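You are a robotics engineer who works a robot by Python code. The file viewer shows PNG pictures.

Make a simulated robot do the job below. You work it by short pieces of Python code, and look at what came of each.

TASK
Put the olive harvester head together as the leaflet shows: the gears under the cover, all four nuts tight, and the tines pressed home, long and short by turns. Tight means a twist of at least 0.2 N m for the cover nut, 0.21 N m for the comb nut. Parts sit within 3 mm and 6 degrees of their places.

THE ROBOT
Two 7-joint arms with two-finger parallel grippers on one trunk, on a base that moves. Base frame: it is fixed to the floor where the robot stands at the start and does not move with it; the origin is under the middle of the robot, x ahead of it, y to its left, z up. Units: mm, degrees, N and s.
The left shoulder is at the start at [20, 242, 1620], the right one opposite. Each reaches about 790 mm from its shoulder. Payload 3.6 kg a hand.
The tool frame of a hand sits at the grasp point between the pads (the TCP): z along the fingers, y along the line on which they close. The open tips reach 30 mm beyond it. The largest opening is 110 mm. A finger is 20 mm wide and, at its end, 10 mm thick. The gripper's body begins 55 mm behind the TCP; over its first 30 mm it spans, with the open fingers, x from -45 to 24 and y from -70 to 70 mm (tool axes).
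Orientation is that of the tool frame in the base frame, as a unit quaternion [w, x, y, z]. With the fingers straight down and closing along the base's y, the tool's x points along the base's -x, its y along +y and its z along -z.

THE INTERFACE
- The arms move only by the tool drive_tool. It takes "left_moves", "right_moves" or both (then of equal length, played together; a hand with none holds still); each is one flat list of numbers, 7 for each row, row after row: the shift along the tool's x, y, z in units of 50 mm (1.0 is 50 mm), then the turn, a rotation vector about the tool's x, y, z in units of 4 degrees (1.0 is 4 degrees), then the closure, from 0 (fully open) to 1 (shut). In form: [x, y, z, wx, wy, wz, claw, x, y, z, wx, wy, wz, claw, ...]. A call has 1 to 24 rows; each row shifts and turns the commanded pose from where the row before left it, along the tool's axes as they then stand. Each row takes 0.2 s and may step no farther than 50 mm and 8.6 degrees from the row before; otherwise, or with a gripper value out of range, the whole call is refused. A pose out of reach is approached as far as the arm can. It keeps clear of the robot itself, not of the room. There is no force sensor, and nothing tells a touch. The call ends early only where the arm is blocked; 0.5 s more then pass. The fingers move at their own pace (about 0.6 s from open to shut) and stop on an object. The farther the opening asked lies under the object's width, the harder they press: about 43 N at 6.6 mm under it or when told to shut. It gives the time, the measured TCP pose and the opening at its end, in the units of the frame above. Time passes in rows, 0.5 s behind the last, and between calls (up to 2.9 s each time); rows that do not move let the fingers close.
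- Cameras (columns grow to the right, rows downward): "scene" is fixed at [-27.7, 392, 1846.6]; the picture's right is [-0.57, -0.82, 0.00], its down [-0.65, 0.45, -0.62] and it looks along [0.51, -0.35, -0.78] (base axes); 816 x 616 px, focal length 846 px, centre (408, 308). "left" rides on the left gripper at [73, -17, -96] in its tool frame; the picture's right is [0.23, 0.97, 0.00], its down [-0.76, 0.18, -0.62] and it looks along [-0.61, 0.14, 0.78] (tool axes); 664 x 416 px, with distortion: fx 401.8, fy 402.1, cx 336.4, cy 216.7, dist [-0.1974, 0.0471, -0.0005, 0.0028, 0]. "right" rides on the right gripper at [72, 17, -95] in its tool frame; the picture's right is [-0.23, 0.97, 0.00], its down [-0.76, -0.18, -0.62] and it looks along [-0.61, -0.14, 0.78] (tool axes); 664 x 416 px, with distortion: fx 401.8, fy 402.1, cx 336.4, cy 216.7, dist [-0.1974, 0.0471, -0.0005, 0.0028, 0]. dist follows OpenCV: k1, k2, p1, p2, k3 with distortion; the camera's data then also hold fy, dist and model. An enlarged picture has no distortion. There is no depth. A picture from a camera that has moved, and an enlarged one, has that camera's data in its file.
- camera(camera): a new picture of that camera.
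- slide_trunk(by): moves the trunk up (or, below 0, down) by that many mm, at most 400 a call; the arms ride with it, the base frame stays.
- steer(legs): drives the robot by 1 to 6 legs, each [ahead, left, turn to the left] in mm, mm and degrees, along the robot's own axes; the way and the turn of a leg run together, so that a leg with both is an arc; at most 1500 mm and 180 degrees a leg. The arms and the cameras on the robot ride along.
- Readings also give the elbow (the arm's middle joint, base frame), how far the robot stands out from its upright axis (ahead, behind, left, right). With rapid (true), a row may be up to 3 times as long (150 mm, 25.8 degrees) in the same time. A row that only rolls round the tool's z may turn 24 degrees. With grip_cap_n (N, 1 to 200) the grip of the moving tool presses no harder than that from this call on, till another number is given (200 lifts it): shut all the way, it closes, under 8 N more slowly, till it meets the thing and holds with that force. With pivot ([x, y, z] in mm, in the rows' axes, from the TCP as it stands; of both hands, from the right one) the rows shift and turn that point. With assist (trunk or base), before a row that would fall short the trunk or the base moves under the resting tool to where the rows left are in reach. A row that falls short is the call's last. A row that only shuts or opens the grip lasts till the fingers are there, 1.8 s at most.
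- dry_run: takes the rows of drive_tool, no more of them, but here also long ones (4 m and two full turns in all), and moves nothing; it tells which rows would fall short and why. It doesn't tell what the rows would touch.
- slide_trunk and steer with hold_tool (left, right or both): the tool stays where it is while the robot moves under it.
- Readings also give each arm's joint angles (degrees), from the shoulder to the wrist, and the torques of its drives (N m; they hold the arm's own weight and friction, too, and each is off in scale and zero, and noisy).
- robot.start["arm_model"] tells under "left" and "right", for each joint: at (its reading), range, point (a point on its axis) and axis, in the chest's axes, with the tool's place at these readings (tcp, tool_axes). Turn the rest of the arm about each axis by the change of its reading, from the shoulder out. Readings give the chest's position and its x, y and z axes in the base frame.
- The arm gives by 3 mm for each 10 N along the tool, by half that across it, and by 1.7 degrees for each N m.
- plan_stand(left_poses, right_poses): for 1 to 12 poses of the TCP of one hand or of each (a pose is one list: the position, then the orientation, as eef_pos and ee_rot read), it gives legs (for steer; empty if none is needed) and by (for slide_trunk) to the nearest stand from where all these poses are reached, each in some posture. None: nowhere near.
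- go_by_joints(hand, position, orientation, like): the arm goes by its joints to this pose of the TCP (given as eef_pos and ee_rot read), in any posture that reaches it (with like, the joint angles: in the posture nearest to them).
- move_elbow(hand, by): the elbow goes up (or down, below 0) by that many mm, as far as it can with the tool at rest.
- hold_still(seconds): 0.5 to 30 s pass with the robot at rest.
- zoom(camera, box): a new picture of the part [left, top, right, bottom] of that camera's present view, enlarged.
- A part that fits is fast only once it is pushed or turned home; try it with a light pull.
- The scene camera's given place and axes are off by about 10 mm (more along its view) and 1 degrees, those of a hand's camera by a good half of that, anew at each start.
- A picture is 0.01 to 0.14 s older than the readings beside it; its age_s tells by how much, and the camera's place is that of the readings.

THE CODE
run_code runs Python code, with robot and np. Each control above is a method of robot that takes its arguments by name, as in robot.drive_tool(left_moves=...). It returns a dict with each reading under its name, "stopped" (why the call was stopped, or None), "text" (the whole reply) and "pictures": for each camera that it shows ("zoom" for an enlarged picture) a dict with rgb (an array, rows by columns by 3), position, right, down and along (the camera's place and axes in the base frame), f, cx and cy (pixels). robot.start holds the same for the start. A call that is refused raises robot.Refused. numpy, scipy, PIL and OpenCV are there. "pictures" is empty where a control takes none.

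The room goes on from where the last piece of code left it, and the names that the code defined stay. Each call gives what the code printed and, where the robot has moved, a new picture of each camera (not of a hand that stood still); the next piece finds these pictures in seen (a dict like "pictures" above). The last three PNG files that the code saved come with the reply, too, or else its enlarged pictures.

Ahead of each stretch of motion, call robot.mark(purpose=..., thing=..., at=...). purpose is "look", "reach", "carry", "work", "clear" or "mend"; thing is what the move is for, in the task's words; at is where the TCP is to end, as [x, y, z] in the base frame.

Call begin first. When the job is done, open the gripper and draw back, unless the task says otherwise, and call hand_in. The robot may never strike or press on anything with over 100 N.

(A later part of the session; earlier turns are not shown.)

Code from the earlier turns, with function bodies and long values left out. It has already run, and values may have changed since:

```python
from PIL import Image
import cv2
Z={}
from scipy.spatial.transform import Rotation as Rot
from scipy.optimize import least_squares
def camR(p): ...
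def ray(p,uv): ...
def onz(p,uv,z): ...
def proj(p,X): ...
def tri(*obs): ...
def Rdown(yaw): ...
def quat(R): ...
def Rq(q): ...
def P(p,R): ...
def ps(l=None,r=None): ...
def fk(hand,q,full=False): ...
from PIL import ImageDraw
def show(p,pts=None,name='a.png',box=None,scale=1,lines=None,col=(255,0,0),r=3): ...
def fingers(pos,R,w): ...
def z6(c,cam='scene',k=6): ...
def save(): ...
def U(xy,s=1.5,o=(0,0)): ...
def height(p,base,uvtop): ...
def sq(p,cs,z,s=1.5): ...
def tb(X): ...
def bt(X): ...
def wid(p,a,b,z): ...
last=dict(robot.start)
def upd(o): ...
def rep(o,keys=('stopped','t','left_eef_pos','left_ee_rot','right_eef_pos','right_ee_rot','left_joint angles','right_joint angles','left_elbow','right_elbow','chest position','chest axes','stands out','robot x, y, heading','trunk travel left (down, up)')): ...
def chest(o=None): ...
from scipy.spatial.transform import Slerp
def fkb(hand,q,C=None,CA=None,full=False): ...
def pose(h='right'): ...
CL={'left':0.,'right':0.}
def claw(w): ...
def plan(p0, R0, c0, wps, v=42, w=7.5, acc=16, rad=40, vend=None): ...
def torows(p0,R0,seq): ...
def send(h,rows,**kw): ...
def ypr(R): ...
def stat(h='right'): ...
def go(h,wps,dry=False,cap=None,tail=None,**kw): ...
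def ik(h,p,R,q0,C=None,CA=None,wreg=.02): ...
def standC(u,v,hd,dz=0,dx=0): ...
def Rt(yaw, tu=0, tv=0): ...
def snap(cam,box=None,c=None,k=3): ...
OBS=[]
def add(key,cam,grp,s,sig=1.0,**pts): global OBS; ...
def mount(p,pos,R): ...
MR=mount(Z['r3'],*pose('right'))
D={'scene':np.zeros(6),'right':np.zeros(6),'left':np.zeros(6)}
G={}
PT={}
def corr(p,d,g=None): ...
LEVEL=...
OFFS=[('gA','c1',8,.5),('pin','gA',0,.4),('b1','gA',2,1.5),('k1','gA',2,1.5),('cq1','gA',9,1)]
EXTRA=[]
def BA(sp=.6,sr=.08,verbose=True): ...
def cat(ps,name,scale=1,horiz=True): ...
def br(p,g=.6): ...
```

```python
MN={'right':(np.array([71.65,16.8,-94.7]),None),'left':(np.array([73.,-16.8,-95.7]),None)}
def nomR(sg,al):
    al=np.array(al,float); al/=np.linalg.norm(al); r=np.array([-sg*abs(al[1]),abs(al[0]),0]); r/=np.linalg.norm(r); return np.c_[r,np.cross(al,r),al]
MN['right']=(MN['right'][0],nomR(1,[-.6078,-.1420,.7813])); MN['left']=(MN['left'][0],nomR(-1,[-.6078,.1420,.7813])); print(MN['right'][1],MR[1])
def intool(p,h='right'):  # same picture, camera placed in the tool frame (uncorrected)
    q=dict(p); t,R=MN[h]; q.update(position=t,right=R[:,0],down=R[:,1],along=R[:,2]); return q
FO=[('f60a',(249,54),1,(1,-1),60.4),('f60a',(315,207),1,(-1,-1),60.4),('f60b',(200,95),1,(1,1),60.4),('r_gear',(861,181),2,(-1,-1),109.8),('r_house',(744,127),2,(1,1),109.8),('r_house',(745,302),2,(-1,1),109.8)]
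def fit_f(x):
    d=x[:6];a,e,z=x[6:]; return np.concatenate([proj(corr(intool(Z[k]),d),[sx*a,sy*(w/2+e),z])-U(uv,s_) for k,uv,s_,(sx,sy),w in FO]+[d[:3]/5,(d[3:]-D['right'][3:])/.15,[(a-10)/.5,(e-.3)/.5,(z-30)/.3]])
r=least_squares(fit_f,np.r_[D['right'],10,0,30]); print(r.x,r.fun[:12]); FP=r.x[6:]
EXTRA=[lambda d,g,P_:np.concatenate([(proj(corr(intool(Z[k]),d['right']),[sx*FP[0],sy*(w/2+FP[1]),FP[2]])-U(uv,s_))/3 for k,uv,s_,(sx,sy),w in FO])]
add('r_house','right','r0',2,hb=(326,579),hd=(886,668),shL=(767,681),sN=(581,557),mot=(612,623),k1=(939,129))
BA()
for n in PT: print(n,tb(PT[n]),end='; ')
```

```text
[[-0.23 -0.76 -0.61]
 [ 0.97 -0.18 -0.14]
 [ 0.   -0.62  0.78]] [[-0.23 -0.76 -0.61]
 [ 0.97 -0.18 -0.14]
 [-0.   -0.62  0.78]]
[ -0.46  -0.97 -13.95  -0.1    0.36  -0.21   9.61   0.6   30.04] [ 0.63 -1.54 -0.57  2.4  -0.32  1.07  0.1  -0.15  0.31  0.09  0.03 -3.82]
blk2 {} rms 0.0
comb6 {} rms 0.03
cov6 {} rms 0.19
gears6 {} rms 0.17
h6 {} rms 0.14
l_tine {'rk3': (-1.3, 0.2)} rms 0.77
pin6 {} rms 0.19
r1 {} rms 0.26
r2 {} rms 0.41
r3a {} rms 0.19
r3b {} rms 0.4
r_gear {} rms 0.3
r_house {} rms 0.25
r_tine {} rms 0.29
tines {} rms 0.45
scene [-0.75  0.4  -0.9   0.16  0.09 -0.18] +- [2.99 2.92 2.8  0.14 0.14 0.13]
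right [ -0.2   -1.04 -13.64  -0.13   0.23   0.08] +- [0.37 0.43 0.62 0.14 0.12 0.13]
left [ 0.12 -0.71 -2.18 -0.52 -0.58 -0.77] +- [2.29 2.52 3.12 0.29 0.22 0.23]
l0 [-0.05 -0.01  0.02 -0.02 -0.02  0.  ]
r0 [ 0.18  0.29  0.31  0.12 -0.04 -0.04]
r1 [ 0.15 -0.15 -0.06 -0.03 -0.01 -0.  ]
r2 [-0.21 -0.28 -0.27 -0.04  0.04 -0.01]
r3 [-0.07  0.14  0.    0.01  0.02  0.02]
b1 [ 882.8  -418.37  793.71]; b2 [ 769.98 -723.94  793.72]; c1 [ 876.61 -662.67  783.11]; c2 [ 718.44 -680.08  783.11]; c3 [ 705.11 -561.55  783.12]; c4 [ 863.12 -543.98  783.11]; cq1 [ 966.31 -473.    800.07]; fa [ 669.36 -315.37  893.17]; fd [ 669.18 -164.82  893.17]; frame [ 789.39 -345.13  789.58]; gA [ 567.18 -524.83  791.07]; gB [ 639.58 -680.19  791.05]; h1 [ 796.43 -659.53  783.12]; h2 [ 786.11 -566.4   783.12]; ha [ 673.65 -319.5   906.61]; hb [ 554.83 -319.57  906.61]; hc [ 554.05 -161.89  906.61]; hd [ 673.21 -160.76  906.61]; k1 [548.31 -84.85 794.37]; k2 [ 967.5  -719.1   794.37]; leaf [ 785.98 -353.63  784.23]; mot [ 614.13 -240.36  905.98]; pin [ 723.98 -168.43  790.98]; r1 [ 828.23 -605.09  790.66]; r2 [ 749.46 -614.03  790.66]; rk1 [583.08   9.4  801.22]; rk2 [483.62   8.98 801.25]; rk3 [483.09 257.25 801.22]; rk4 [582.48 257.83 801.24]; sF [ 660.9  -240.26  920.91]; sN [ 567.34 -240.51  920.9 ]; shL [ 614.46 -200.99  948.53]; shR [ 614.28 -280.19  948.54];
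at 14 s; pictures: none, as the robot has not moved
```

```python
def toolof(p,h='right',g=None):
    q=corr(p,np.zeros(6),g); t,R=MN[h]; Rt_=camR(q)@R.T; return q['position']-Rt_@t,Rt_
SF=[('s3g','r3',(627,683),1.5,(-1,-1),60.4),('s3g','r3',(712,737),1.5,(1,-1),60.4),('rg','r0',(413,377),1,(-1,-1),109.8),('rg','r0',(458,413),1,(1,-1),109.8)]
def sfres(d,g,P_):
    r=[]
    for k,gr,uv,s_,(sx,sy),w in SF:
        t,R=toolof(Z[gr],'right',g[gr]); r.append((proj(corr(Z[k],d['scene']),t+R@[sx*FP[0],sy*(w/2+FP[1]),FP[2]])-U(uv,s_))/3)
    return np.concatenate(r)
print(sfres(D,G,PT)*3)
EXTRA=EXTRA[:1]+[sfres]; BA(verbose=False); print(sfres(D,G,PT)*3,D)
for n in ('pin','mot','hd','ha','hb','hc','leaf'): print(n,tb(PT[n]),end='; ')
def C_(p): return corr(p,D[p.get('cam','scene')])
t,R=toolof(Z['r3'],'right',G['r3']); q=C_(Z['s3g'])
def ontool(q,uv,t,R,ax,val):
    o,d=ray(q,uv); o=R.T@(o-t); d=R.T@d; return o+d*(val-o[ax])/d[ax]
print()
for uv in ((417,630),(201,497),(245,520)): print('z=-55',ontool(q,U(uv),t,R,2,-55))
for uv in ((419,531),(904,197),(430,410),(900,75)): print('x=24',ontool(q,U(uv),t,R,0,24))
for uv in ((285,110),(283,195),(335,80)): print('x=-45',ontool(q,U(uv),t,R,0,-45))
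for uv in ((330,50),): print('ring',ontool(q,U(uv),t,R,2,-115))
cam=corr(intool(Z['r3']),D['right']); print('cam in tool',cam['position'])
for uv in ((805,495),(995,430),(960,283),(770,350),(835,305),(860,455)): print('camera',ontool(q,U(uv),t,R,2,-105),ontool(q,U(uv),t,R,2,-90))
```

```text
[ 0.57 -1.03  1.03 -0.74 -0.3   0.09  0.43  2.25]
[ 0.19 -0.73  0.66 -0.47 -0.51 -0.47  0.24  1.65] {'scene': array([-0.64,  0.78, -0.83,  0.18,  0.08, -0.16]), 'right': array([ -0.18,  -1.06, -13.71,  -0.14,   0.22,   0.09]), 'left': array([ 0.1 , -0.67, -2.17, -0.54, -0.59, -0.75])}
pin [ 724.02 -168.52  791.09]; mot [ 614.1  -240.4   906.08]; hd [ 673.2  -160.84  906.7 ]; ha [ 673.59 -319.54  906.71]; hb [ 554.77 -319.57  906.71]; hc [ 554.02 -161.89  906.71]; leaf [ 785.94 -353.69  784.44]; 
z=-55 [ 22.87  54.93 -55.  ]
z=-55 [-21.93  55.84 -55.  ]
z=-55 [-13.35  54.98 -55.  ]
x=24 [ 24.    55.92 -75.51]
x=24 [ 24.   -52.94 -75.28]
x=24 [ 24.    53.84 -97.06]
x=24 [ 24.   -49.86 -99.93]
x=-45 [-45.    13.38 -91.69]
x=-45 [-45.    13.95 -75.94]
x=-45 [-45.     2.35 -91.25]
ring [ -28.81   20.18 -115.  ]
cam in tool [  80.83   18.76 -104.74]
camera [  82.09   37.17 -105.  ] [ 70.77  23.43 -90.  ]
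camera [  92.34    7.53 -105.  ] [ 81.24  -6.82 -90.  ]
camera [  66.95  -13.94 -105.  ] [ 55.31 -28.74 -90.  ]
camera [  57.01   16.75 -105.  ] [ 45.17   2.59 -90.  ]
camera [  57.05    2.56 -105.  ] [ 45.21 -11.9  -90.  ]
camera [  81.96   25.16 -105.  ] [ 70.64  11.18 -90.  ]
at 14 s; pictures: none, as the robot has not moved
```

```python
from scipy.ndimage import gaussian_filter, map_coordinates
from scipy.optimize import minimize
def circ(r,z=0,c=(0,0),a0=0,a1=360,n=48):
    a=np.radians(np.linspace(a0,a1,n+1)); return np.c_[c[0]+r*np.cos(a),c[1]+r*np.sin(a),np.full(n+1,float(z))]
def rect(a,b,z=0,c=(0,0)): return np.array([[a,b,z],[-a,b,z],[-a,-b,z],[a,-b,z],[a,b,z]],float)*[.5,.5,1]+[c[0],c[1],0]
def gearo(N,ro,rr,ph,z=0):
    L=[];pw=360/N
    for i in range(N):
        for da,r in ((-.27,rr),(-.2,(ro+rr)/2+.3),(-.08,ro),(.08,ro),(.2,(ro+rr)/2+.3),(.27,rr)):
            a=np.radians(ph+(i+da)*pw); L.append([r*np.cos(a),r*np.sin(a),z])
    return np.array(L+L[:1])
def poseR(x): return Rot.from_rotvec(np.radians([x[4],x[5],0])).as_matrix()@Rot.from_euler('z',x[3],degrees=True).as_matrix()
def place(lines,x): R=poseR(x); return [L@R.T+x[:3] for L in lines]
def samples(lines,step=.5):
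    Ps=[];Ts=[]
    for L in lines:
        for a,b in zip(L[:-1],L[1:]):
            l=np.linalg.norm(b-a); n=max(1,int(round(l/step)))
            for k in range(n): Ps.append(a+(b-a)*(k+.5)/n); Ts.append((b-a)/l)
    return np.array(Ps),np.array(Ts)
def efit(pics,lines,x0,free=(0,1,3),sig=(4,2,1),step=.5,grid=0,per=None):
    x=np.array(list(x0)+[0]*(6-len(x0)),float); free=list(free)
    SS=[samples(l,step) for l in (per or [lines]*len(pics))]
    for si,sg in enumerate(sig):
        Gs=[]
        for p in pics:
            I=np.sqrt(p['rgb'].astype(np.float32)/255); I=cv2.GaussianBlur(I,(0,0),sg)
            Gs.append((cv2.Sobel(I,cv2.CV_32F,1,0)/8*sg,cv2.Sobel(I,cv2.CV_32F,0,1)/8*sg))
        def sc(y):
            xx=x.copy(); xx[free]=y; R=poseR(xx); s_=0
            for p,(gx,gy),(Ps,Ts) in zip(pics,Gs,SS):
                X=Ps@R.T+xx[:3]; a=proj(p,X); t=proj(p,X+.05*Ts@R.T)-a; t/=np.linalg.norm(t,axis=1,keepdims=True)+1e-12
                H_,W_=gx.shape[:2]; ok=(a[:,0]>1)&(a[:,0]<W_-2)&(a[:,1]>1)&(a[:,1]<H_-2); a=np.clip(a,0,[W_-2,H_-2]); i=a.astype(int); f=a-i
                def bl(g): return (g[i[:,1],i[:,0]]*(1-f[:,:1])+g[i[:,1],i[:,0]+1]*f[:,:1])*(1-f[:,1:])+(g[i[:,1]+1,i[:,0]]*(1-f[:,:1])+g[i[:,1]+1,i[:,0]+1]*f[:,:1])*f[:,1:]
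                m=np.linalg.norm(-bl(gx)*t[:,1:]+bl(gy)*t[:,:1],axis=1); s_+=(m/(m+.06)*ok).mean()
            return -s_/len(pics)
        y=x[free]
        if si==0 and grid:
            gs=np.linspace(-grid,grid,13); y=min((y+np.r_[a,b,np.zeros(len(y)-2)] for a in gs for b in gs),key=sc)
        r=minimize(sc,y,method='Nelder-Mead',options=dict(initial_simplex=np.vstack([y,y+np.eye(len(y))*.15*sg]),xatol=.005,fatol=1e-5,maxfev=1200)); x[free]=r.x
    return x,-r.fun
def over(p,lines,pad=25,size=560,col=(255,0,0),g=.8,more=None):
    uv=np.vstack([np.atleast_2d(proj(p,L)) for L in lines]); lo=np.maximum(uv.min(0)-pad,0).astype(int); hi=np.minimum(uv.max(0)+pad,p['rgb'].shape[1::-1]).astype(int)
    if (hi<=lo+5).any(): lo=np.array([0,0]); hi=np.array(p['rgb'].shape[1::-1])
    im=Image.fromarray(br(p,g)['rgb']).crop((*lo,*hi)); s_=size/max(im.size); im=im.resize((int(im.width*s_),int(im.height*s_)),Image.BICUBIC); d=ImageDraw.Draw(im)
    for LL,cc in ((lines,col),(more or [],(0,255,255))):
        for L in LL: d.line([tuple((u-lo+.5)*s_-.5) for u in np.atleast_2d(proj(p,L))],fill=cc)
    return im
ZT=779.1
PIN=[rect(8.4,8.4),gearo(12,17.2,12.0,0)]; GEAR=[rect(10.5,10.5),gearo(20,27.2,21.9,9)]
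ims=[]
for n,k,M,yaw in (('pin','pin6',PIN,8.7),('gA','gears6',GEAR,55.5),('gB','gears6',GEAR,84.5)):
    x,sc_=efit([C_(Z[k])],M,list(PT[n])+[yaw]); print(n,x,sc_); ims.append(over(C_(Z[k]),place(M,x),size=420)); globals()['X_'+n]=x
cat(ims,'a.png')
```

```text
pin [743.44 -14.21 791.09   5.87   0.     0.  ] 0.5443242046169204
gA [ 663.9  -395.32  791.18   56.8     0.      0.  ] 0.7341803056971927
gB [ 766.96 -532.37  791.16   83.76    0.      0.  ] 0.7264787826920833
at 14 s; pictures: a.png
```

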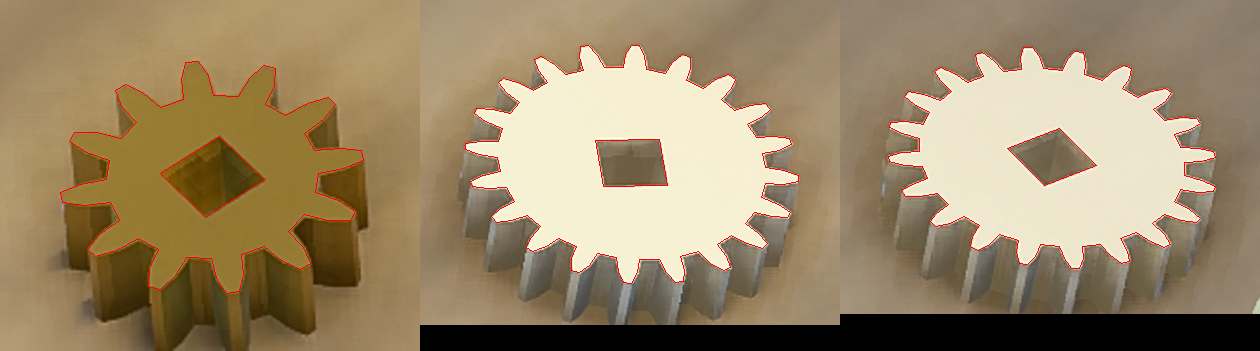

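```python
robot.mark(purpose='reach',thing='small gear',at=[743.4,-14.2,810.5])
R=Rdown(-9.1); W=[([741,-12,1010],R,claw(52)),([743.9,-13.7,930],R,None)]
if go('right',W,dry=True): go('right',W,vend=10)
```

```text
8 rows: every row is in reach
right t 17.2 pos [743.6 -17.9 931.9] uvz [ 723.63 -172.11  931.9 ] yaw,tilt [-9.06  0.14  0.08] w 52.3 
  q [94.6, 18.1, -104.1, 90.2, 113.9, -89.6, 144.7] tau [17.17, -1.12, 6.65, -0.14, -0.05, -0.04, -0.06]
at 17 s; pictures: scene, right
```

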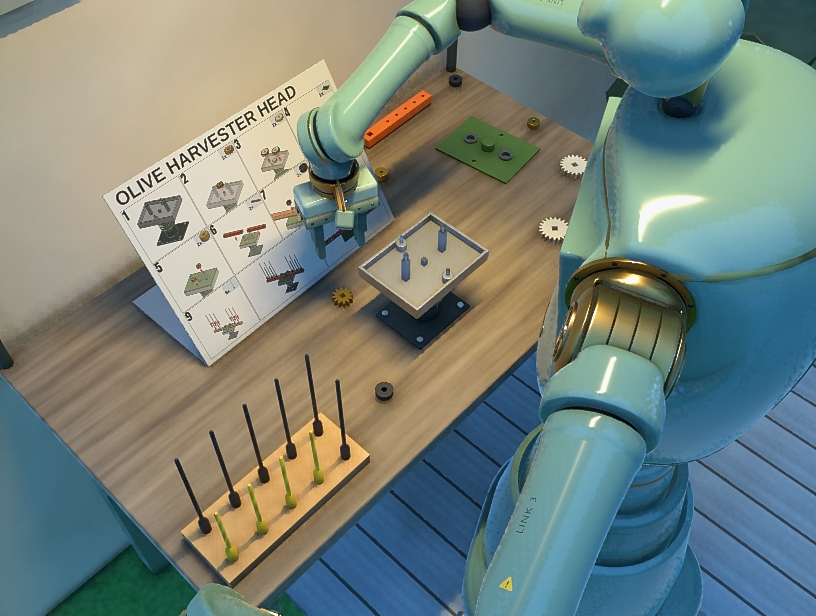

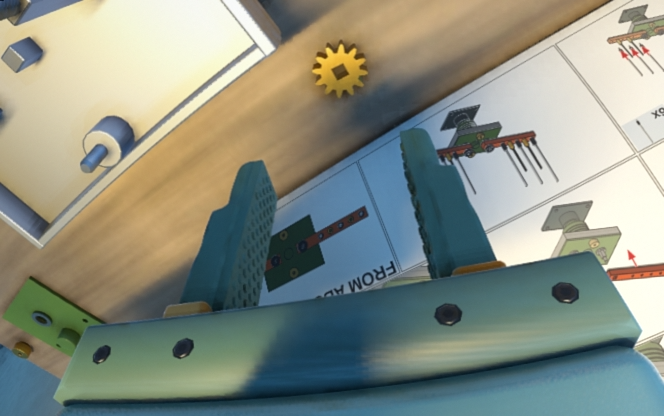

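```python
Z['r4']=seen['right']; print('camera-derived tool',toolof(Z['r4'])[0],ypr(toolof(Z['r4'])[1]))
Z['r4a']=snap('right',c=(340,70),k=4); Z['r4b']=snap('right',box=[0,20,330,260]); Z['s4']=snap('scene',c=(345,255),k=6)
x,sc_=efit([C_(Z['r4a'])],PIN,X_pin,grid=2); print(x,sc_)
x,sc_=efit([C_(Z['r4a']),C_(Z['pin6'])],PIN,x,free=(0,1,2,3)); print(x,sc_)
t,R=toolof(Z['r4'])
cat([over(C_(Z['r4a']),place(PIN,x)),over(C_(Z['s4']),fingers(t,R,52.3))],'a.png'); show(Z['r4b'],name='b.png',scale=2)
```

```text
camera-derived tool [743.38 -17.49 932.7 ] [-9.03  0.01  0.15]
[743.83 -13.95 791.09   5.93   0.     0.  ] 0.5246490571304403
[743.82 -14.07 790.85   5.91   0.     0.  ] 0.4996667323049512
at 17 s; pictures: a.png, b.png
```

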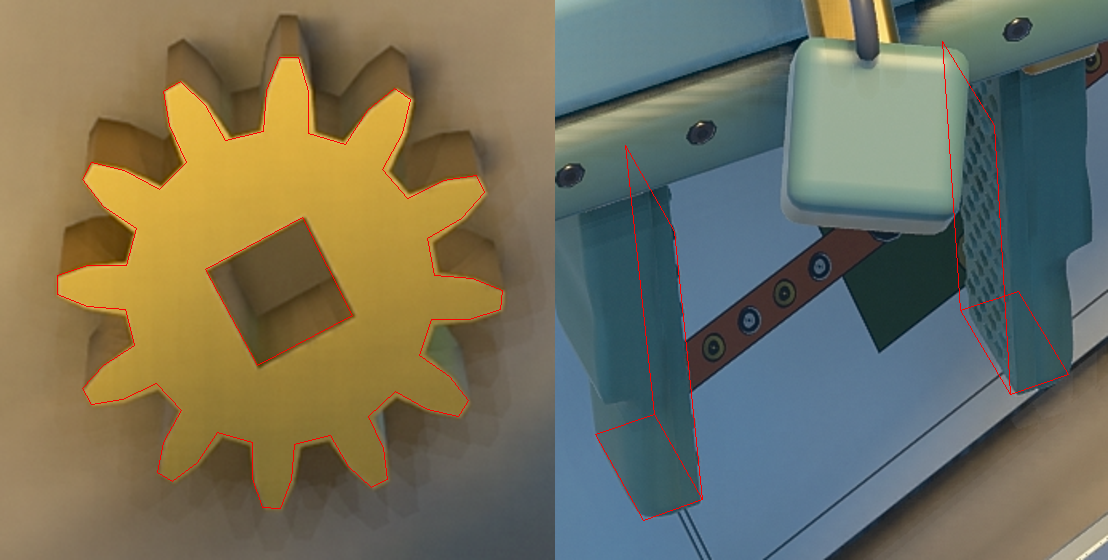

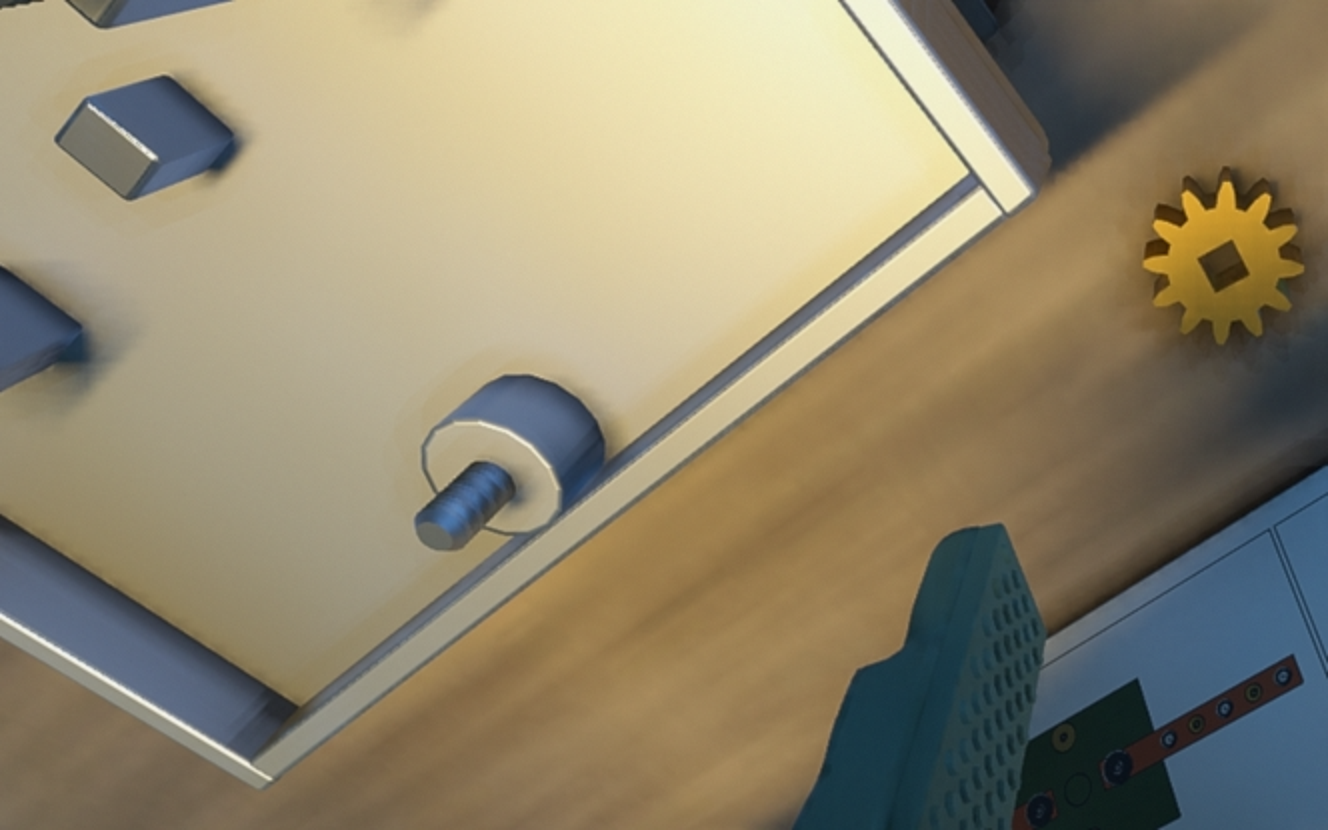

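```python
add('r4b','right','r4',2,ha=(264,789),hd=(1036,195),fa=(300,707),fd=(971,174),sF=(435,535),mot=(106,153),pin=(1223,265)); BA(verbose=False); print(D,G['r4'],PT['pin'],PT['mot'])
def fresh(h='right'):
    p=robot.camera(camera=h)['pictures'][h]; return toolof(p,h)
def go(h,wps,dry=False,cap=None,tail=None,start=None,**kw):
    p0,R0=start or fresh(h); seq=plan(p0,R0,CL[h],wps,**kw); rows=torows(p0,R0,seq)+(tail or [])
    if dry:
        if len(rows)>24:
            idx=np.unique(np.round(np.linspace(0,len(seq)-1,24)).astype(int)); rows=torows(p0,R0,[seq[i] for i in idx])
        t=robot.dry_run(**{h+'_moves':sum(rows,[])})['text'].split('\n')[0]; print(len(seq),'rows:',t); return 'every row' in t
    o=send(h,rows,**({'grip_cap_n':cap} if cap else {})); stat(h); t,R=fresh(h); print('  cam-derived',t,ypr(R),'err',t-wps[-1][0]); return o
go('right',[([743.8,-14.1,900],Rdown(-9.1),None),([743.7,-14.1,812],None,claw(48))],v=30,vend=7)
Z['r5a']=snap('right',c=(335,160),k=3); x,sc_=efit([C_(Z['r5a'])],PIN,X_pin,grid=2); t,R=fresh(); print(x,sc_,R.T@(x[:3]-t)); over(C_(Z['r5a']),place(PIN,x),pad=120,more=fingers(t,R,48)).save('a.png')
```

```text
{'scene': array([-0.83,  2.59, -0.94,  0.28,  0.09, -0.16]), 'right': array([  0.08,  -1.46, -13.54,  -0.26,   0.13,   0.06]), 'left': array([ 0.19, -0.87, -1.98, -0.57, -0.6 , -0.78])} [-0.23  0.    0.11 -0.03 -0.01 -0.02] [743.93 -14.69 790.88] [ 650.9  -107.67  906.35]
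right t 19.1 pos [744.1 -14.4 811.2] uvz [ 724.85 -168.79  811.2 ] yaw,tilt [-9.18 -0.1  -0.33] w 47.4 
  q [80.2, 13.2, -106.4, 76.5, 100.5, -79.6, 136.2] tau [16.54, -2.45, 6.02, 0.56, -0.11, 0.02, -0.03]
  cam-derived [744.49 -12.62 811.32] [-9.02 -0.13 -0.21] err [ 0.79  1.48 -0.68]
[743.57 -12.06 791.09   5.88   0.     0.  ] 0.47752588991740247 [ 0.98  0.49 20.23]
at 19 s; pictures: scene, right, a.png
```

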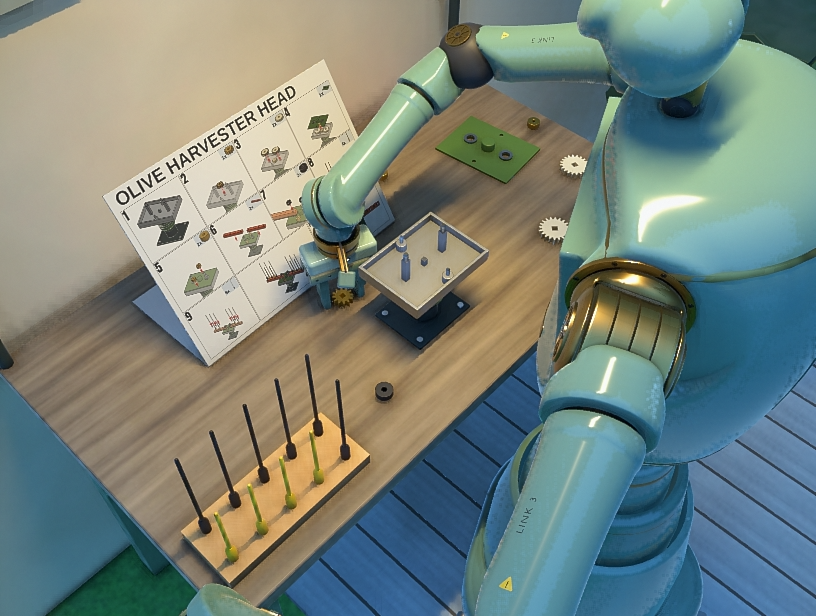

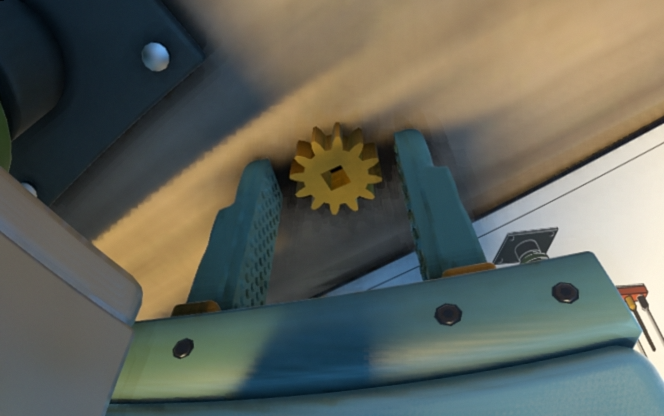

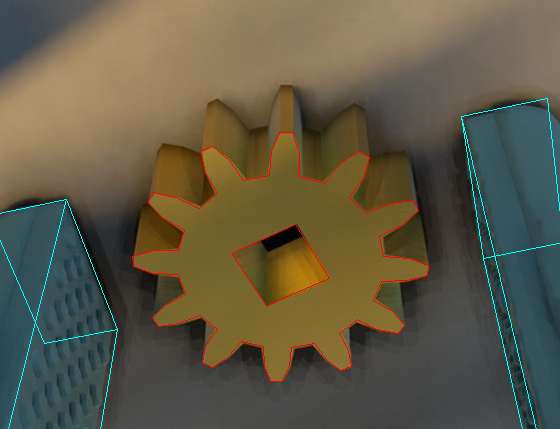

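```python
BA(verbose=False)
hz=np.mean([PT[n][2] for n in('ha','hb','hc','hd')]); fz=PT['fa'][2]; print('rim',hz,'floor',fz,'mot',PT['mot'],'stud',PT['sF'][2],'sh',PT['shL'][2])
q=C_(Z['h6']); c=np.mean([PT[n] for n in('ha','hb','hc','hd')],0); print(c,tb(c))
def fitdim(pics,mk,p0,x0,free=(0,1,3),sig=(2,1)):
    res=minimize(lambda v:-efit(pics,mk(v),x0,free,sig=sig[-1:],step=1.5)[1],p0,method='Nelder-Mead',options=dict(xatol=.02,fatol=1e-4,maxfev=40,initial_simplex=np.vstack([p0,p0+np.eye(len(p0))*.2])))
    return res.x,efit(pics,mk(res.x),x0,free,sig=sig)
X=np.array([onz(q,U(c_),hz) for c_ in [(672,9),(1197,358),(556,897),(21,509)]]); print(tb(X))
B={}
for n,b,t in (('R',[(734,355),(775,382),(812,352)],(783,210)),('L',[(409,614),(450,644),(488,613)],(451,474))):
    Bb=np.array([onz(q,U(c_),fz) for c_ in b]); print(n,tb((Bb[0]+Bb[2])/2),np.linalg.norm(np.diff(Bb,axis=0),axis=1),height(q,Bb[1],U(t)))
Bb=np.array([onz(q,U(c_),fz) for c_ in [(583,484),(615,505),(644,483)]]); print('M',tb((Bb[0]+Bb[2])/2),np.linalg.norm(np.diff(Bb,axis=0),axis=1))
for n in ('sF','sN','shL','shR','mot','fa','fd'): print(n,tb(PT[n]))
```

```text
rim 906.5247157369294 floor 894.8719846122739 mot [ 650.9  -107.67  906.35] stud 920.9635454281871 sh 948.6065157158068
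[ 651.01 -107.91  906.52] [ 614.35 -240.91  906.52]
[[ 674.18 -320.24  906.52]
 [ 555.21 -320.12  906.52]
 [ 554.37 -162.22  906.52]
 [ 673.54 -161.22  906.52]]
R [ 614.09 -280.28  894.87] [9.15 9.41] 41.85634037560287
L [ 614.   -200.46  894.87] [9.34 9.16] 41.84025335418576
M [ 613.71 -240.11  894.87] [7.04 6.93]
sF [ 661.21 -240.74  920.96]
sN [ 567.61 -240.86  920.95]
shL [ 614.72 -201.3   948.61]
shR [ 614.63 -280.56  948.63]
mot [ 614.29 -240.64  906.35]
fa [ 669.17 -315.1   894.87]
fd [ 668.82 -168.22  895.12]
at 19 s; pictures: none, as the robot has not moved
```

```python
OBS=[o for o in OBS if not(o[0]=='r4b' and o[3]=='fd')]; BA(verbose=False); print(D,G['r4'],tb(PT['fa']),tb(PT['ha']),tb(PT['mot']),PT['pin'])
SH=39.65;ST=46.8;HW=12.4
def shaft(c,a,z0,z1):
    r0=rect(a,a,z0,c); r1=rect(a,a,z1,c); return [r0]+[np.array([r0[i],r1[i]]) for i in range(4)]
RIM=[rect(119.2,158.7,HW),rect(111.3,150.8,HW)]
BOSS=[circ(8.3,HW,(ST,0)),circ(8.3,HW,(-ST,0))]
SHF=shaft((0,SH),9.3,0,42)+shaft((0,-SH),9.3,0,42); MOT=shaft((0,0),7.3,0,12)+[rect(7.3,7.3,12)]
HOUSE=RIM+BOSS+SHF+MOT
XH=np.r_[bt([614.3,-240.7,894.2]),12.2,0,0]
q=C_(Z['h6']); 
for nm,M in (('all',HOUSE),('rim',RIM),('boss',BOSS),('shf',SHF),('mot',MOT)):
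    x,sc_=efit([q],M,XH,free=(0,1,3) if nm!='mot' else (0,1),sig=(2,1),step=1); print(nm,tb(x[:3]),x[3],round(sc_,2))
x,sc_=efit([q,corr(Z['r4b'],D['right'],G['r4']),corr(Z['r3a'],D['right'],G['r3'])],HOUSE,XH,free=(0,1,2,3),sig=(2,1),step=1); print(tb(x[:3]),x[3]); XH=x
over(q,place(HOUSE,XH),size=1200).save('a.png'); over(corr(Z['r4b'],D['right'],G['r4']),place(HOUSE,XH),size=1200).save('b.png')
```

```text
{'scene': array([-0.36,  0.98, -1.21,  0.2 ,  0.06, -0.14]), 'right': array([ -0.2 ,  -1.24, -13.66,  -0.19,   0.22,   0.11]), 'left': array([ 0.24, -0.55, -2.22, -0.57, -0.59, -0.75])} [-0.16 -0.07 -0.12 -0.01 -0.01 -0.02] [ 669.4  -315.33  893.8 ] [ 673.99 -319.64  906.7 ] [ 614.37 -240.49  906.25] [743.61 -14.21 791.16]
all [ 614.52 -240.5   894.2 ] 12.088332094941375 0.47
rim [ 614.51 -240.53  894.2 ] 12.138280293289899 0.53
boss [ 614.34 -240.98  894.2 ] 12.152238435614537 0.49
shf [ 614.32 -240.28  894.2 ] 11.854207829585027 0.34
mot [ 614.45 -240.43  894.2 ] 12.2 0.41
[ 614.27 -240.38  894.36] 12.111875632823718
at 19 s; pictures: a.png, b.png
```

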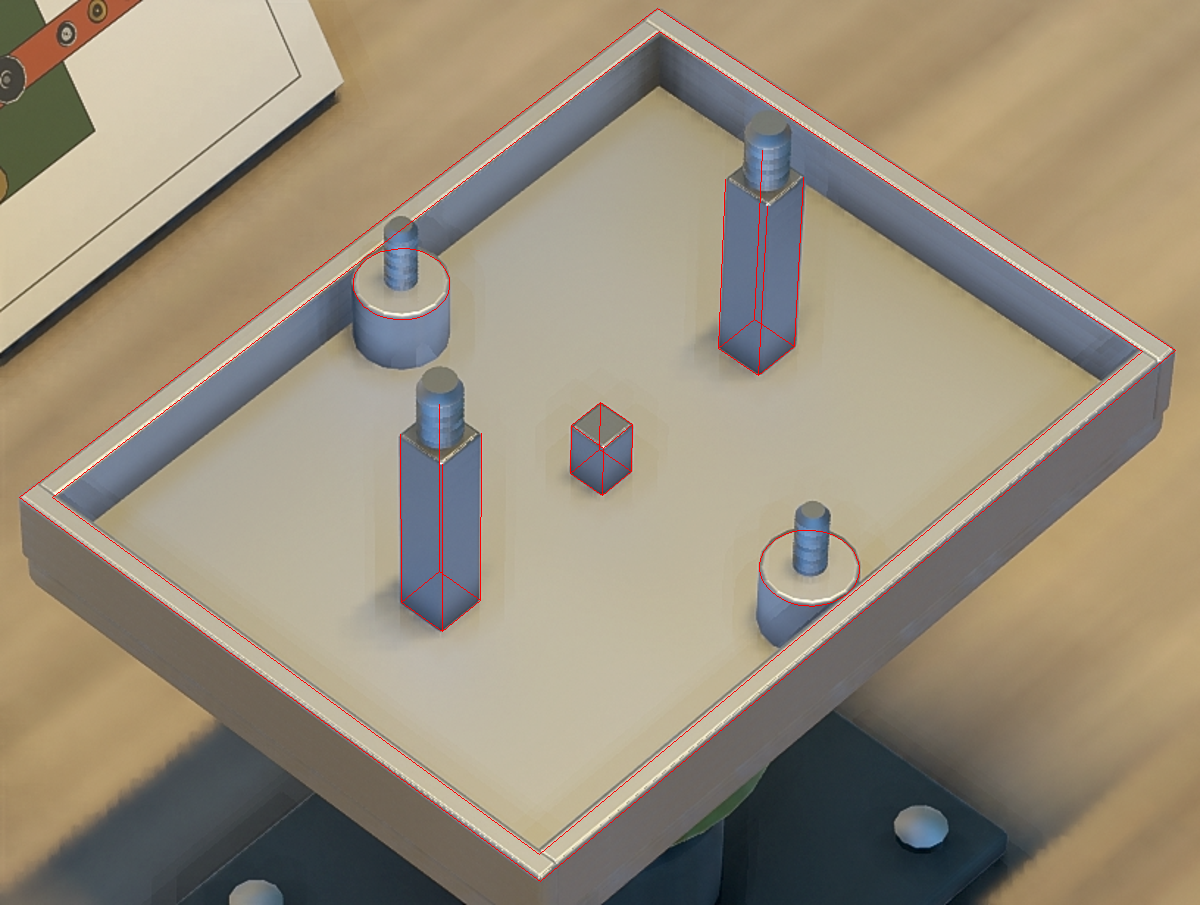

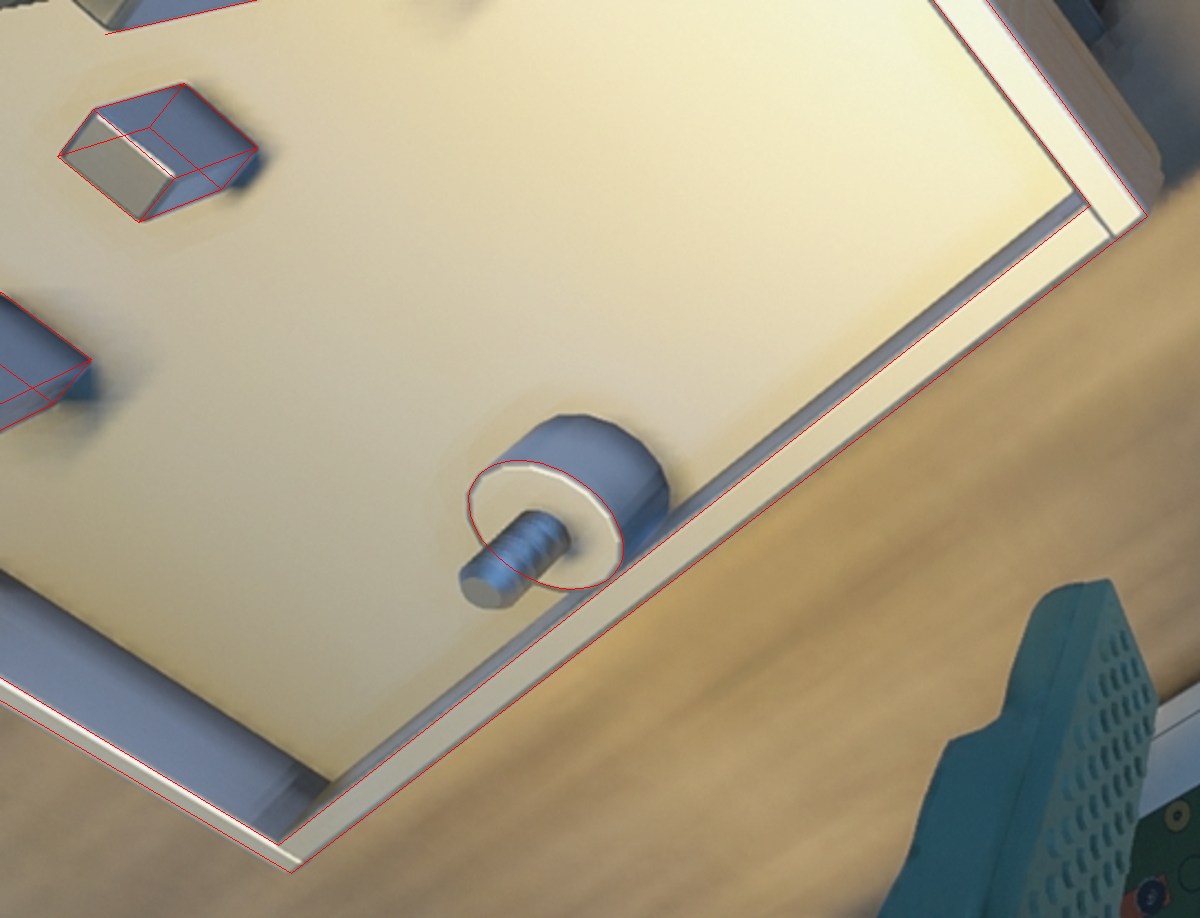

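```python
XH=np.r_[bt([614.4,-240.45,894.2]),12.1,0,0]
def HP(x,y,z): return XH[:3]+poseR(XH)@np.array([x,y,z],float)
def now(h='right'):
    a,A=fresh(h); b,B_=pose(h); return (a+b)/2,Slerp([0,1],Rot.from_matrix([A,B_]))(.4).as_matrix()
def go(h,wps,dry=False,cap=None,tail=None,start=None,**kw):
    p0,R0=start or now(h); seq=plan(p0,R0,CL[h],wps,**kw); rows=torows(p0,R0,seq)+(tail or [])
    if dry:
        if len(rows)>24:
            idx=np.unique(np.round(np.linspace(0,len(seq)-1,24)).astype(int)); rows=torows(p0,R0,[seq[i] for i in idx])
        t=robot.dry_run(**{h+'_moves':sum(rows,[])})['text'].split('\n')[0]; print(len(seq),'rows:',t); return 'every row' in t
    o=send(h,rows,**({'grip_cap_n':cap} if cap else {})); stat(h); t,R=fresh(h); print('  cam-derived',t,ypr(R),'err',t-wps[-1][0]); return o
def grip(h,c,n=1,**kw):
    o=send(h,[[0,0,0,0,0,0,c]]*n,**kw); print('width',last[h+'_grip_width'],'t',last['t']); return last[h+'_grip_width']
robot.mark(purpose='reach',thing='small gear',at=[743.7,-14.2,811])
w=grip('right',1)
Z['r6a']=snap('right',c=(335,160),k=3)
def inhand(p,M,x0,free=(0,1,3),h='right',**kw):  # fit in a z-up frame fixed to the tool: (-x, y, -z)
    q=corr(intool(p,h),D[h]); F=np.diag([-1.,1,-1])
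    for k in ('position','right','down','along'): q[k]=F@q[k]
    x,sc_=efit([q],M,x0,free,**kw); return x,sc_,q
x,sc_,q=inhand(Z['r6a'],PIN,[-1,0,-20.2,15],grid=1.5); print(x,sc_); print(inhand(Z['r6a'],PIN,x,free=(0,1,2,3))[:2])
if 30<w<36:
    tgt=HP(0,0,12+12+12+20.2); R=Rdown(12.1+90-x[3]); tgt=tgt-R@[-x[0],x[1],0]
    W=[([744,-14,1000],Rdown(-9.1),None),(np.r_[tgt[:2],1005],R,None),(tgt,None,None)]
    robot.mark(purpose='carry',thing='small gear',at=list(HP(0,0,32)))
    if go('right',W,dry=True): go('right',W,vend=8,rad=30)
```

```text
width 32.6 t 20.2
[ -0.84  -0.15 -20.2   14.78   0.     0.  ] 0.41806049731720496
(array([ -1.68,   0.07, -18.9 ,  14.8 ,   0.  ,   0.  ]), np.float64(0.4382221585513366))
21 rows: every row is in reach
right t 25.1 pos [ 648.4 -107.8  949.4] uvz [ 611.82 -240.25  949.4 ] yaw,tilt [87.08 -0.04 -0.16] w 32.6 
  q [84.4, 27.5, -92.7, 121.8, 110.7, -107.9, 78.4] tau [13.76, -1.03, 6.48, 1.54, -0.14, 0.02, 0.0]
  cam-derived [ 650.58 -108.08  949.4 ] [87.2   0.08 -0.22] err [-0.28 -1.47 -1.  ]
at 25 s; pictures: scene, right, 110_zoom.png
```

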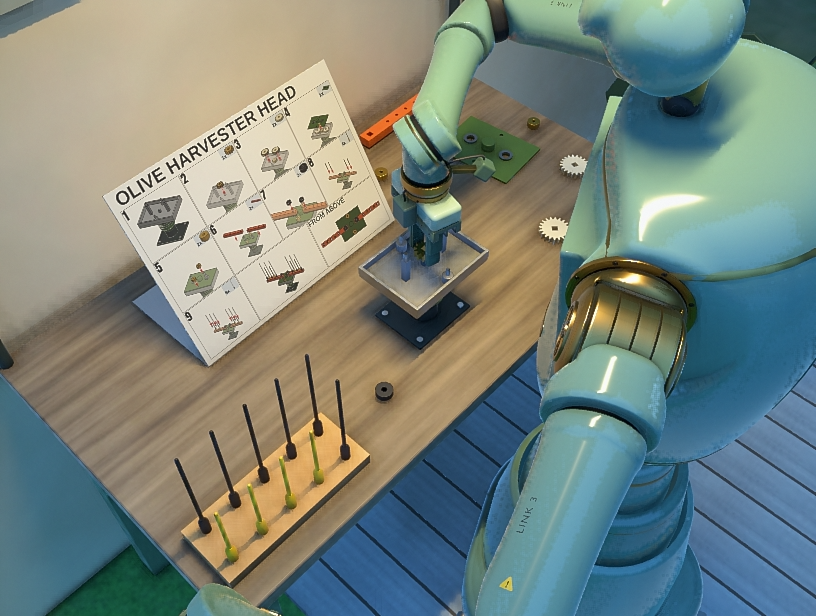

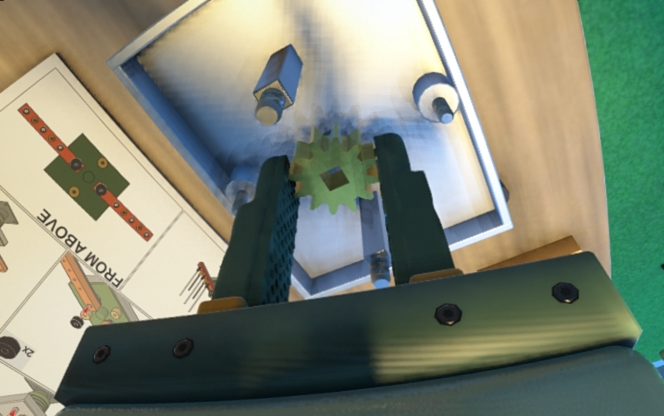

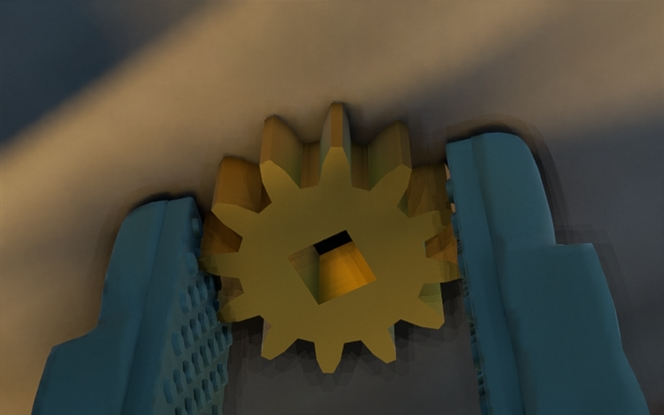

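```python
def moveq(q,x_from,x_to):
    Rr=poseR(x_to)@poseR(x_from).T; r=dict(q); r['position']=Rr@(q['position']-x_from[:3])+x_to[:3]
    for k in ('right','down','along'): r[k]=Rr@q[k]
    return r
def wide(h='right'): return snap(h,box=[110,0,560,282])
pw=wide(); pz=snap('right',c=(335,160),k=3); ps_=snap('scene',c=(424,255),k=6); Z['p1w'],Z['p1z'],Z['p1s']=pw,pz,ps_
xh,sc_=efit([C_(pw)],HOUSE,XH,free=(0,1,2,3),grid=2,step=1); print('house seen at',xh-XH,sc_)
xh6,sc_=efit([C_(pw)],HOUSE,xh,free=(0,1,2,3,4,5),sig=(1.5,1),step=1); print('6dof',xh6-XH,sc_)
qw=moveq(C_(pw),xh,XH); qz=moveq(C_(pz),xh,XH); qs=C_(ps_)
t,R=toolof(pw); t=poseR(XH)@poseR(xh).T@(t-xh[:3])+XH[:3]; print('tool',t,tb(t))
x0=np.r_[t+R@[1.2,0,19.5],102.1,0,0]
xa,sc_=efit([qz],PIN,x0,free=(0,1,2,3),grid=1); print('hand only',tb(xa[:3]),xa[3],sc_)
xb,sc_=efit([qz,qs],PIN,xa,free=(0,1,2,3),sig=(2,1)); print('both',tb(xb[:3]),xb[3],sc_,'target',tb(XH[:3]))
over(qw,place(HOUSE,XH),size=1000,more=place(PIN,xb)).save('a.png')
cat([over(qz,place(PIN,xb)),over(qs,place(PIN,xb),pad=70,more=place(MOT,XH),g=.5)],'b.png')
```

```text
house seen at [ 0.74 -0.35 -1.05 -0.04  0.    0.  ] 0.3394865242094589
6dof [ 0.75 -0.33 -1.3   0.05  0.54 -0.07] 0.34443264239977056
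tool [ 649.84 -107.74  950.45] [ 613.24 -240.49  950.45]
hand only [ 612.85 -241.98  931.22] 102.08052662902423 0.37131067641234305
both [ 613.44 -241.05  929.65] 102.02834260468595 0.31577513658322875 target [ 614.4  -240.45  894.2 ]
at 25 s; pictures: a.png, b.png
```

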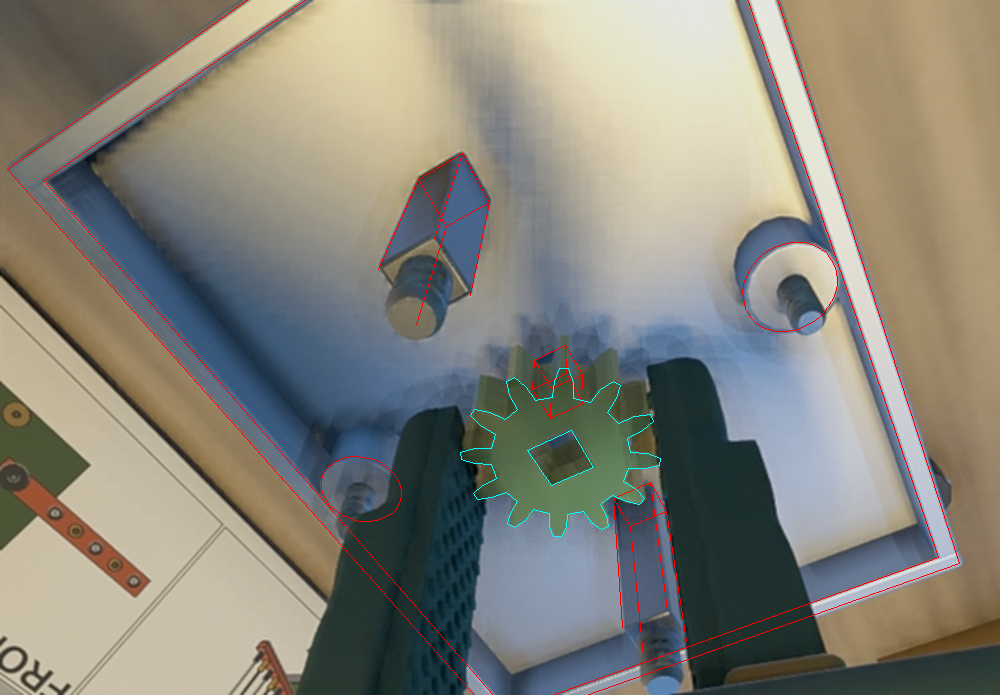

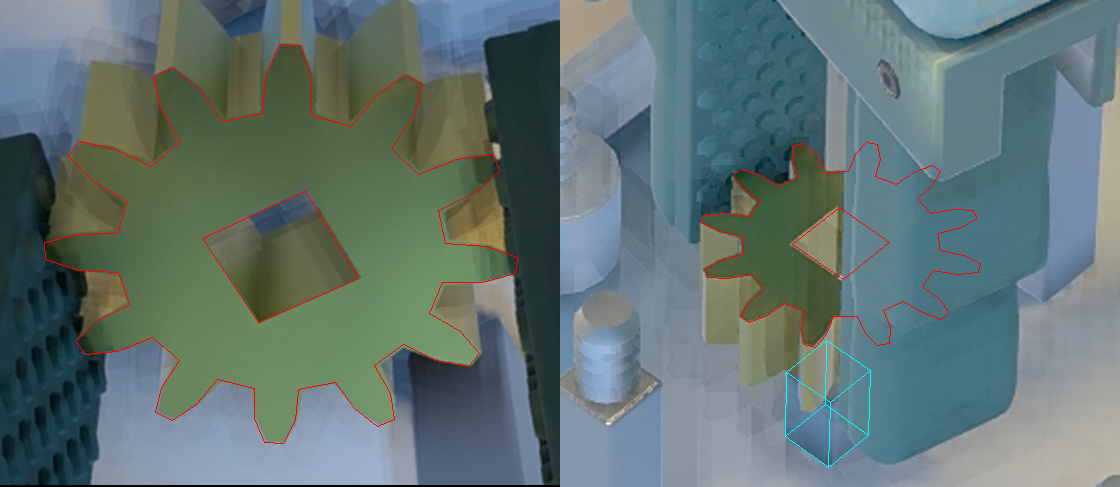

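```python
def rel(h,d,dyaw=0,n=None,c=None,about=None,pad=0,**kw):
    p0,R0=now(h); d=np.array(d,float); n=n or int(np.ceil(max(np.linalg.norm(d)/6,abs(dyaw)/5,1))); seq=[]
    for k in range(1,n+1):
        f=k/n; Rz=Rot.from_euler('z',dyaw*f,degrees=True).as_matrix(); p=p0+d*f
        if about is not None: p=p+(Rz-np.eye(3))@(p0-about)
        seq.append((p,Rz@R0,CL[h] if c is None else c))
    o=send(h,torows(p0,R0,seq+[seq[-1]]*pad),**kw); p1,R1=now(h); print('moved',tb(p1-p0),'asked',tb(d),'tau',last[h+'_joint torques'],'w',last[h+'_grip_width']); return o
def look(M,x0,HM=None,h='right',zc=(335,160),k=3,free=(0,1,2,3),tgt=None,grid=1,pic=True,more=None,Ms=None):
    global L_
    HM=HM or HOUSE
    pw=wide(h); pz=snap(h,c=zc,k=k); ps_=snap('scene',c=proj(C_(Z['s3']),x0[:3]),k=6)
    xh,s1=efit([C_(pw)],HM,XH,free=(0,1,2,3),grid=2,step=1)
    qw=moveq(C_(pw),xh,XH); qz=moveq(C_(pz),xh,XH); qs=C_(ps_)
    t,R=toolof(pw,h); Rr=poseR(XH)@poseR(xh).T; t=Rr@(t-xh[:3])+XH[:3]; R=Rr@R
    xa,s2=efit([qz],M,x0,free=(0,1,3) if 3 in free else (0,1),grid=grid)
    xb,s3=efit([qz,qs],M,xa,free=free,sig=(3,2,1),per=[M,Ms or M])
    print('house shift',(xh-XH)[:4],round(s1,2),'tool',tb(t),'\n part',tb(xb[:3]),xb[3:],round(s2,2),round(s3,2),'in tool',R.T@(xb[:3]-t))
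    if tgt is not None: print(' to target (uvz)',tb(tgt[:3]-xb[:3]),'yaw',(tgt[3]-xb[3]) if len(tgt)>3 else '')
    L_=dict(qw=qw,qz=qz,qs=qs,t=t,R=R,x=xb,xh=xh)
    if pic: cat([over(qw,place(HM,XH),size=520,more=place(M,xb)),over(qz,place(M,xb),size=400),over(qs,place(Ms or M,xb),pad=60,size=400,g=.5,more=more)],'a.png')
    return xb
robot.mark(purpose='carry',thing='small gear',at=list(HP(0,0,32)))
d=np.r_[XH[:2]-xb[:2],-9]; rel('right',d,0.08,n=2)
TG=np.r_[HP(0,0,12),102.1]
xb=look(PIN,xb+np.r_[d,0,0,0],tgt=TG,more=place(MOT,XH))
```

```text
moved [ 2.68  1.52 -8.95] asked [ 0.96  0.6  -9.  ] tau [13.13, -0.99, 6.34, 1.71, -0.17, 0.0, -0.03] w 32.6
house shift [ 0.62  0.06 -0.9   0.01] 0.3 tool [ 615.   -239.04  941.3 ] 
 part [ 615.16 -239.62  920.51] [101.95   0.     0.  ] 0.34 0.31 in tool [ 0.43 -0.28 20.79]
 to target (uvz) [ -0.76  -0.83 -14.31] yaw 0.1462624830932242
at 26 s; pictures: scene, right, a.png
```

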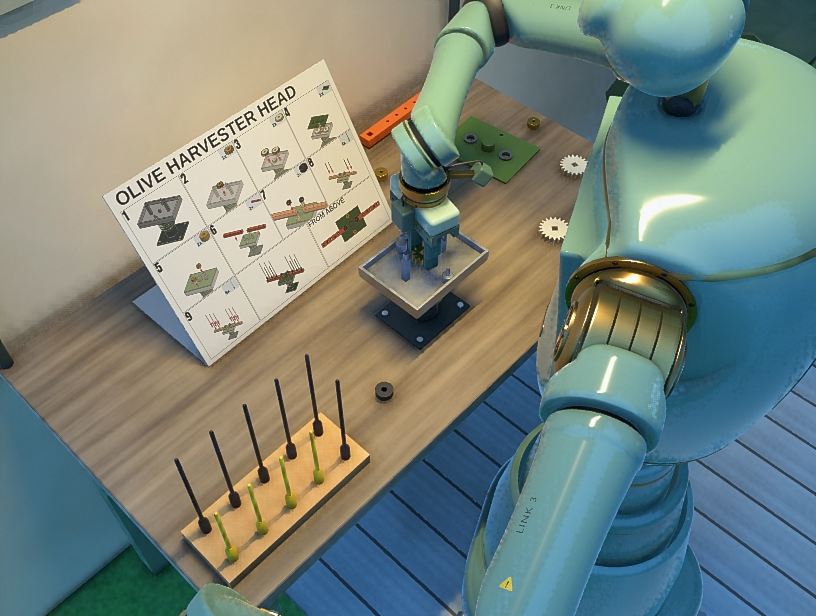

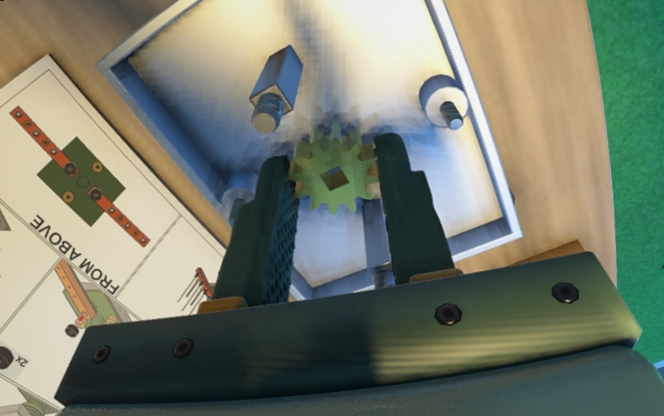

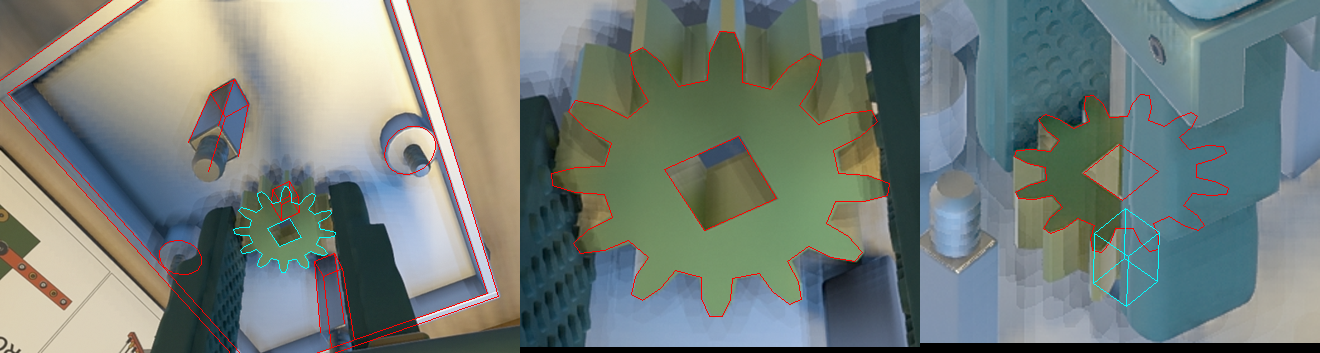

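```python
d=np.r_[TG[:2]-xb[:2],-.8]; rel('right',d,0.1,n=1)
xb=look(PIN,xb+np.r_[d,0,0,0],tgt=TG,more=place(MOT,XH),pic=False)
```

```text
moved [-1.09 -0.19  0.14] asked [-0.76 -0.83 -0.8 ] tau [13.29, -1.03, 6.28, 1.66, -0.12, -0.02, -0.01] w 32.6
house shift [ 0.18 -0.45 -0.38  0.04] 0.3 tool [ 614.62 -239.38  940.76] 
 part [ 614.73 -239.93  919.96] [101.93   0.     0.  ] 0.32 0.31 in tool [ 0.44 -0.23 20.8 ]
 to target (uvz) [ -0.33  -0.52 -13.76] yaw 0.17174581501312502
at 26 s; pictures: scene, 130_zoom.png, 131_zoom.png, 132_zoom.png
```

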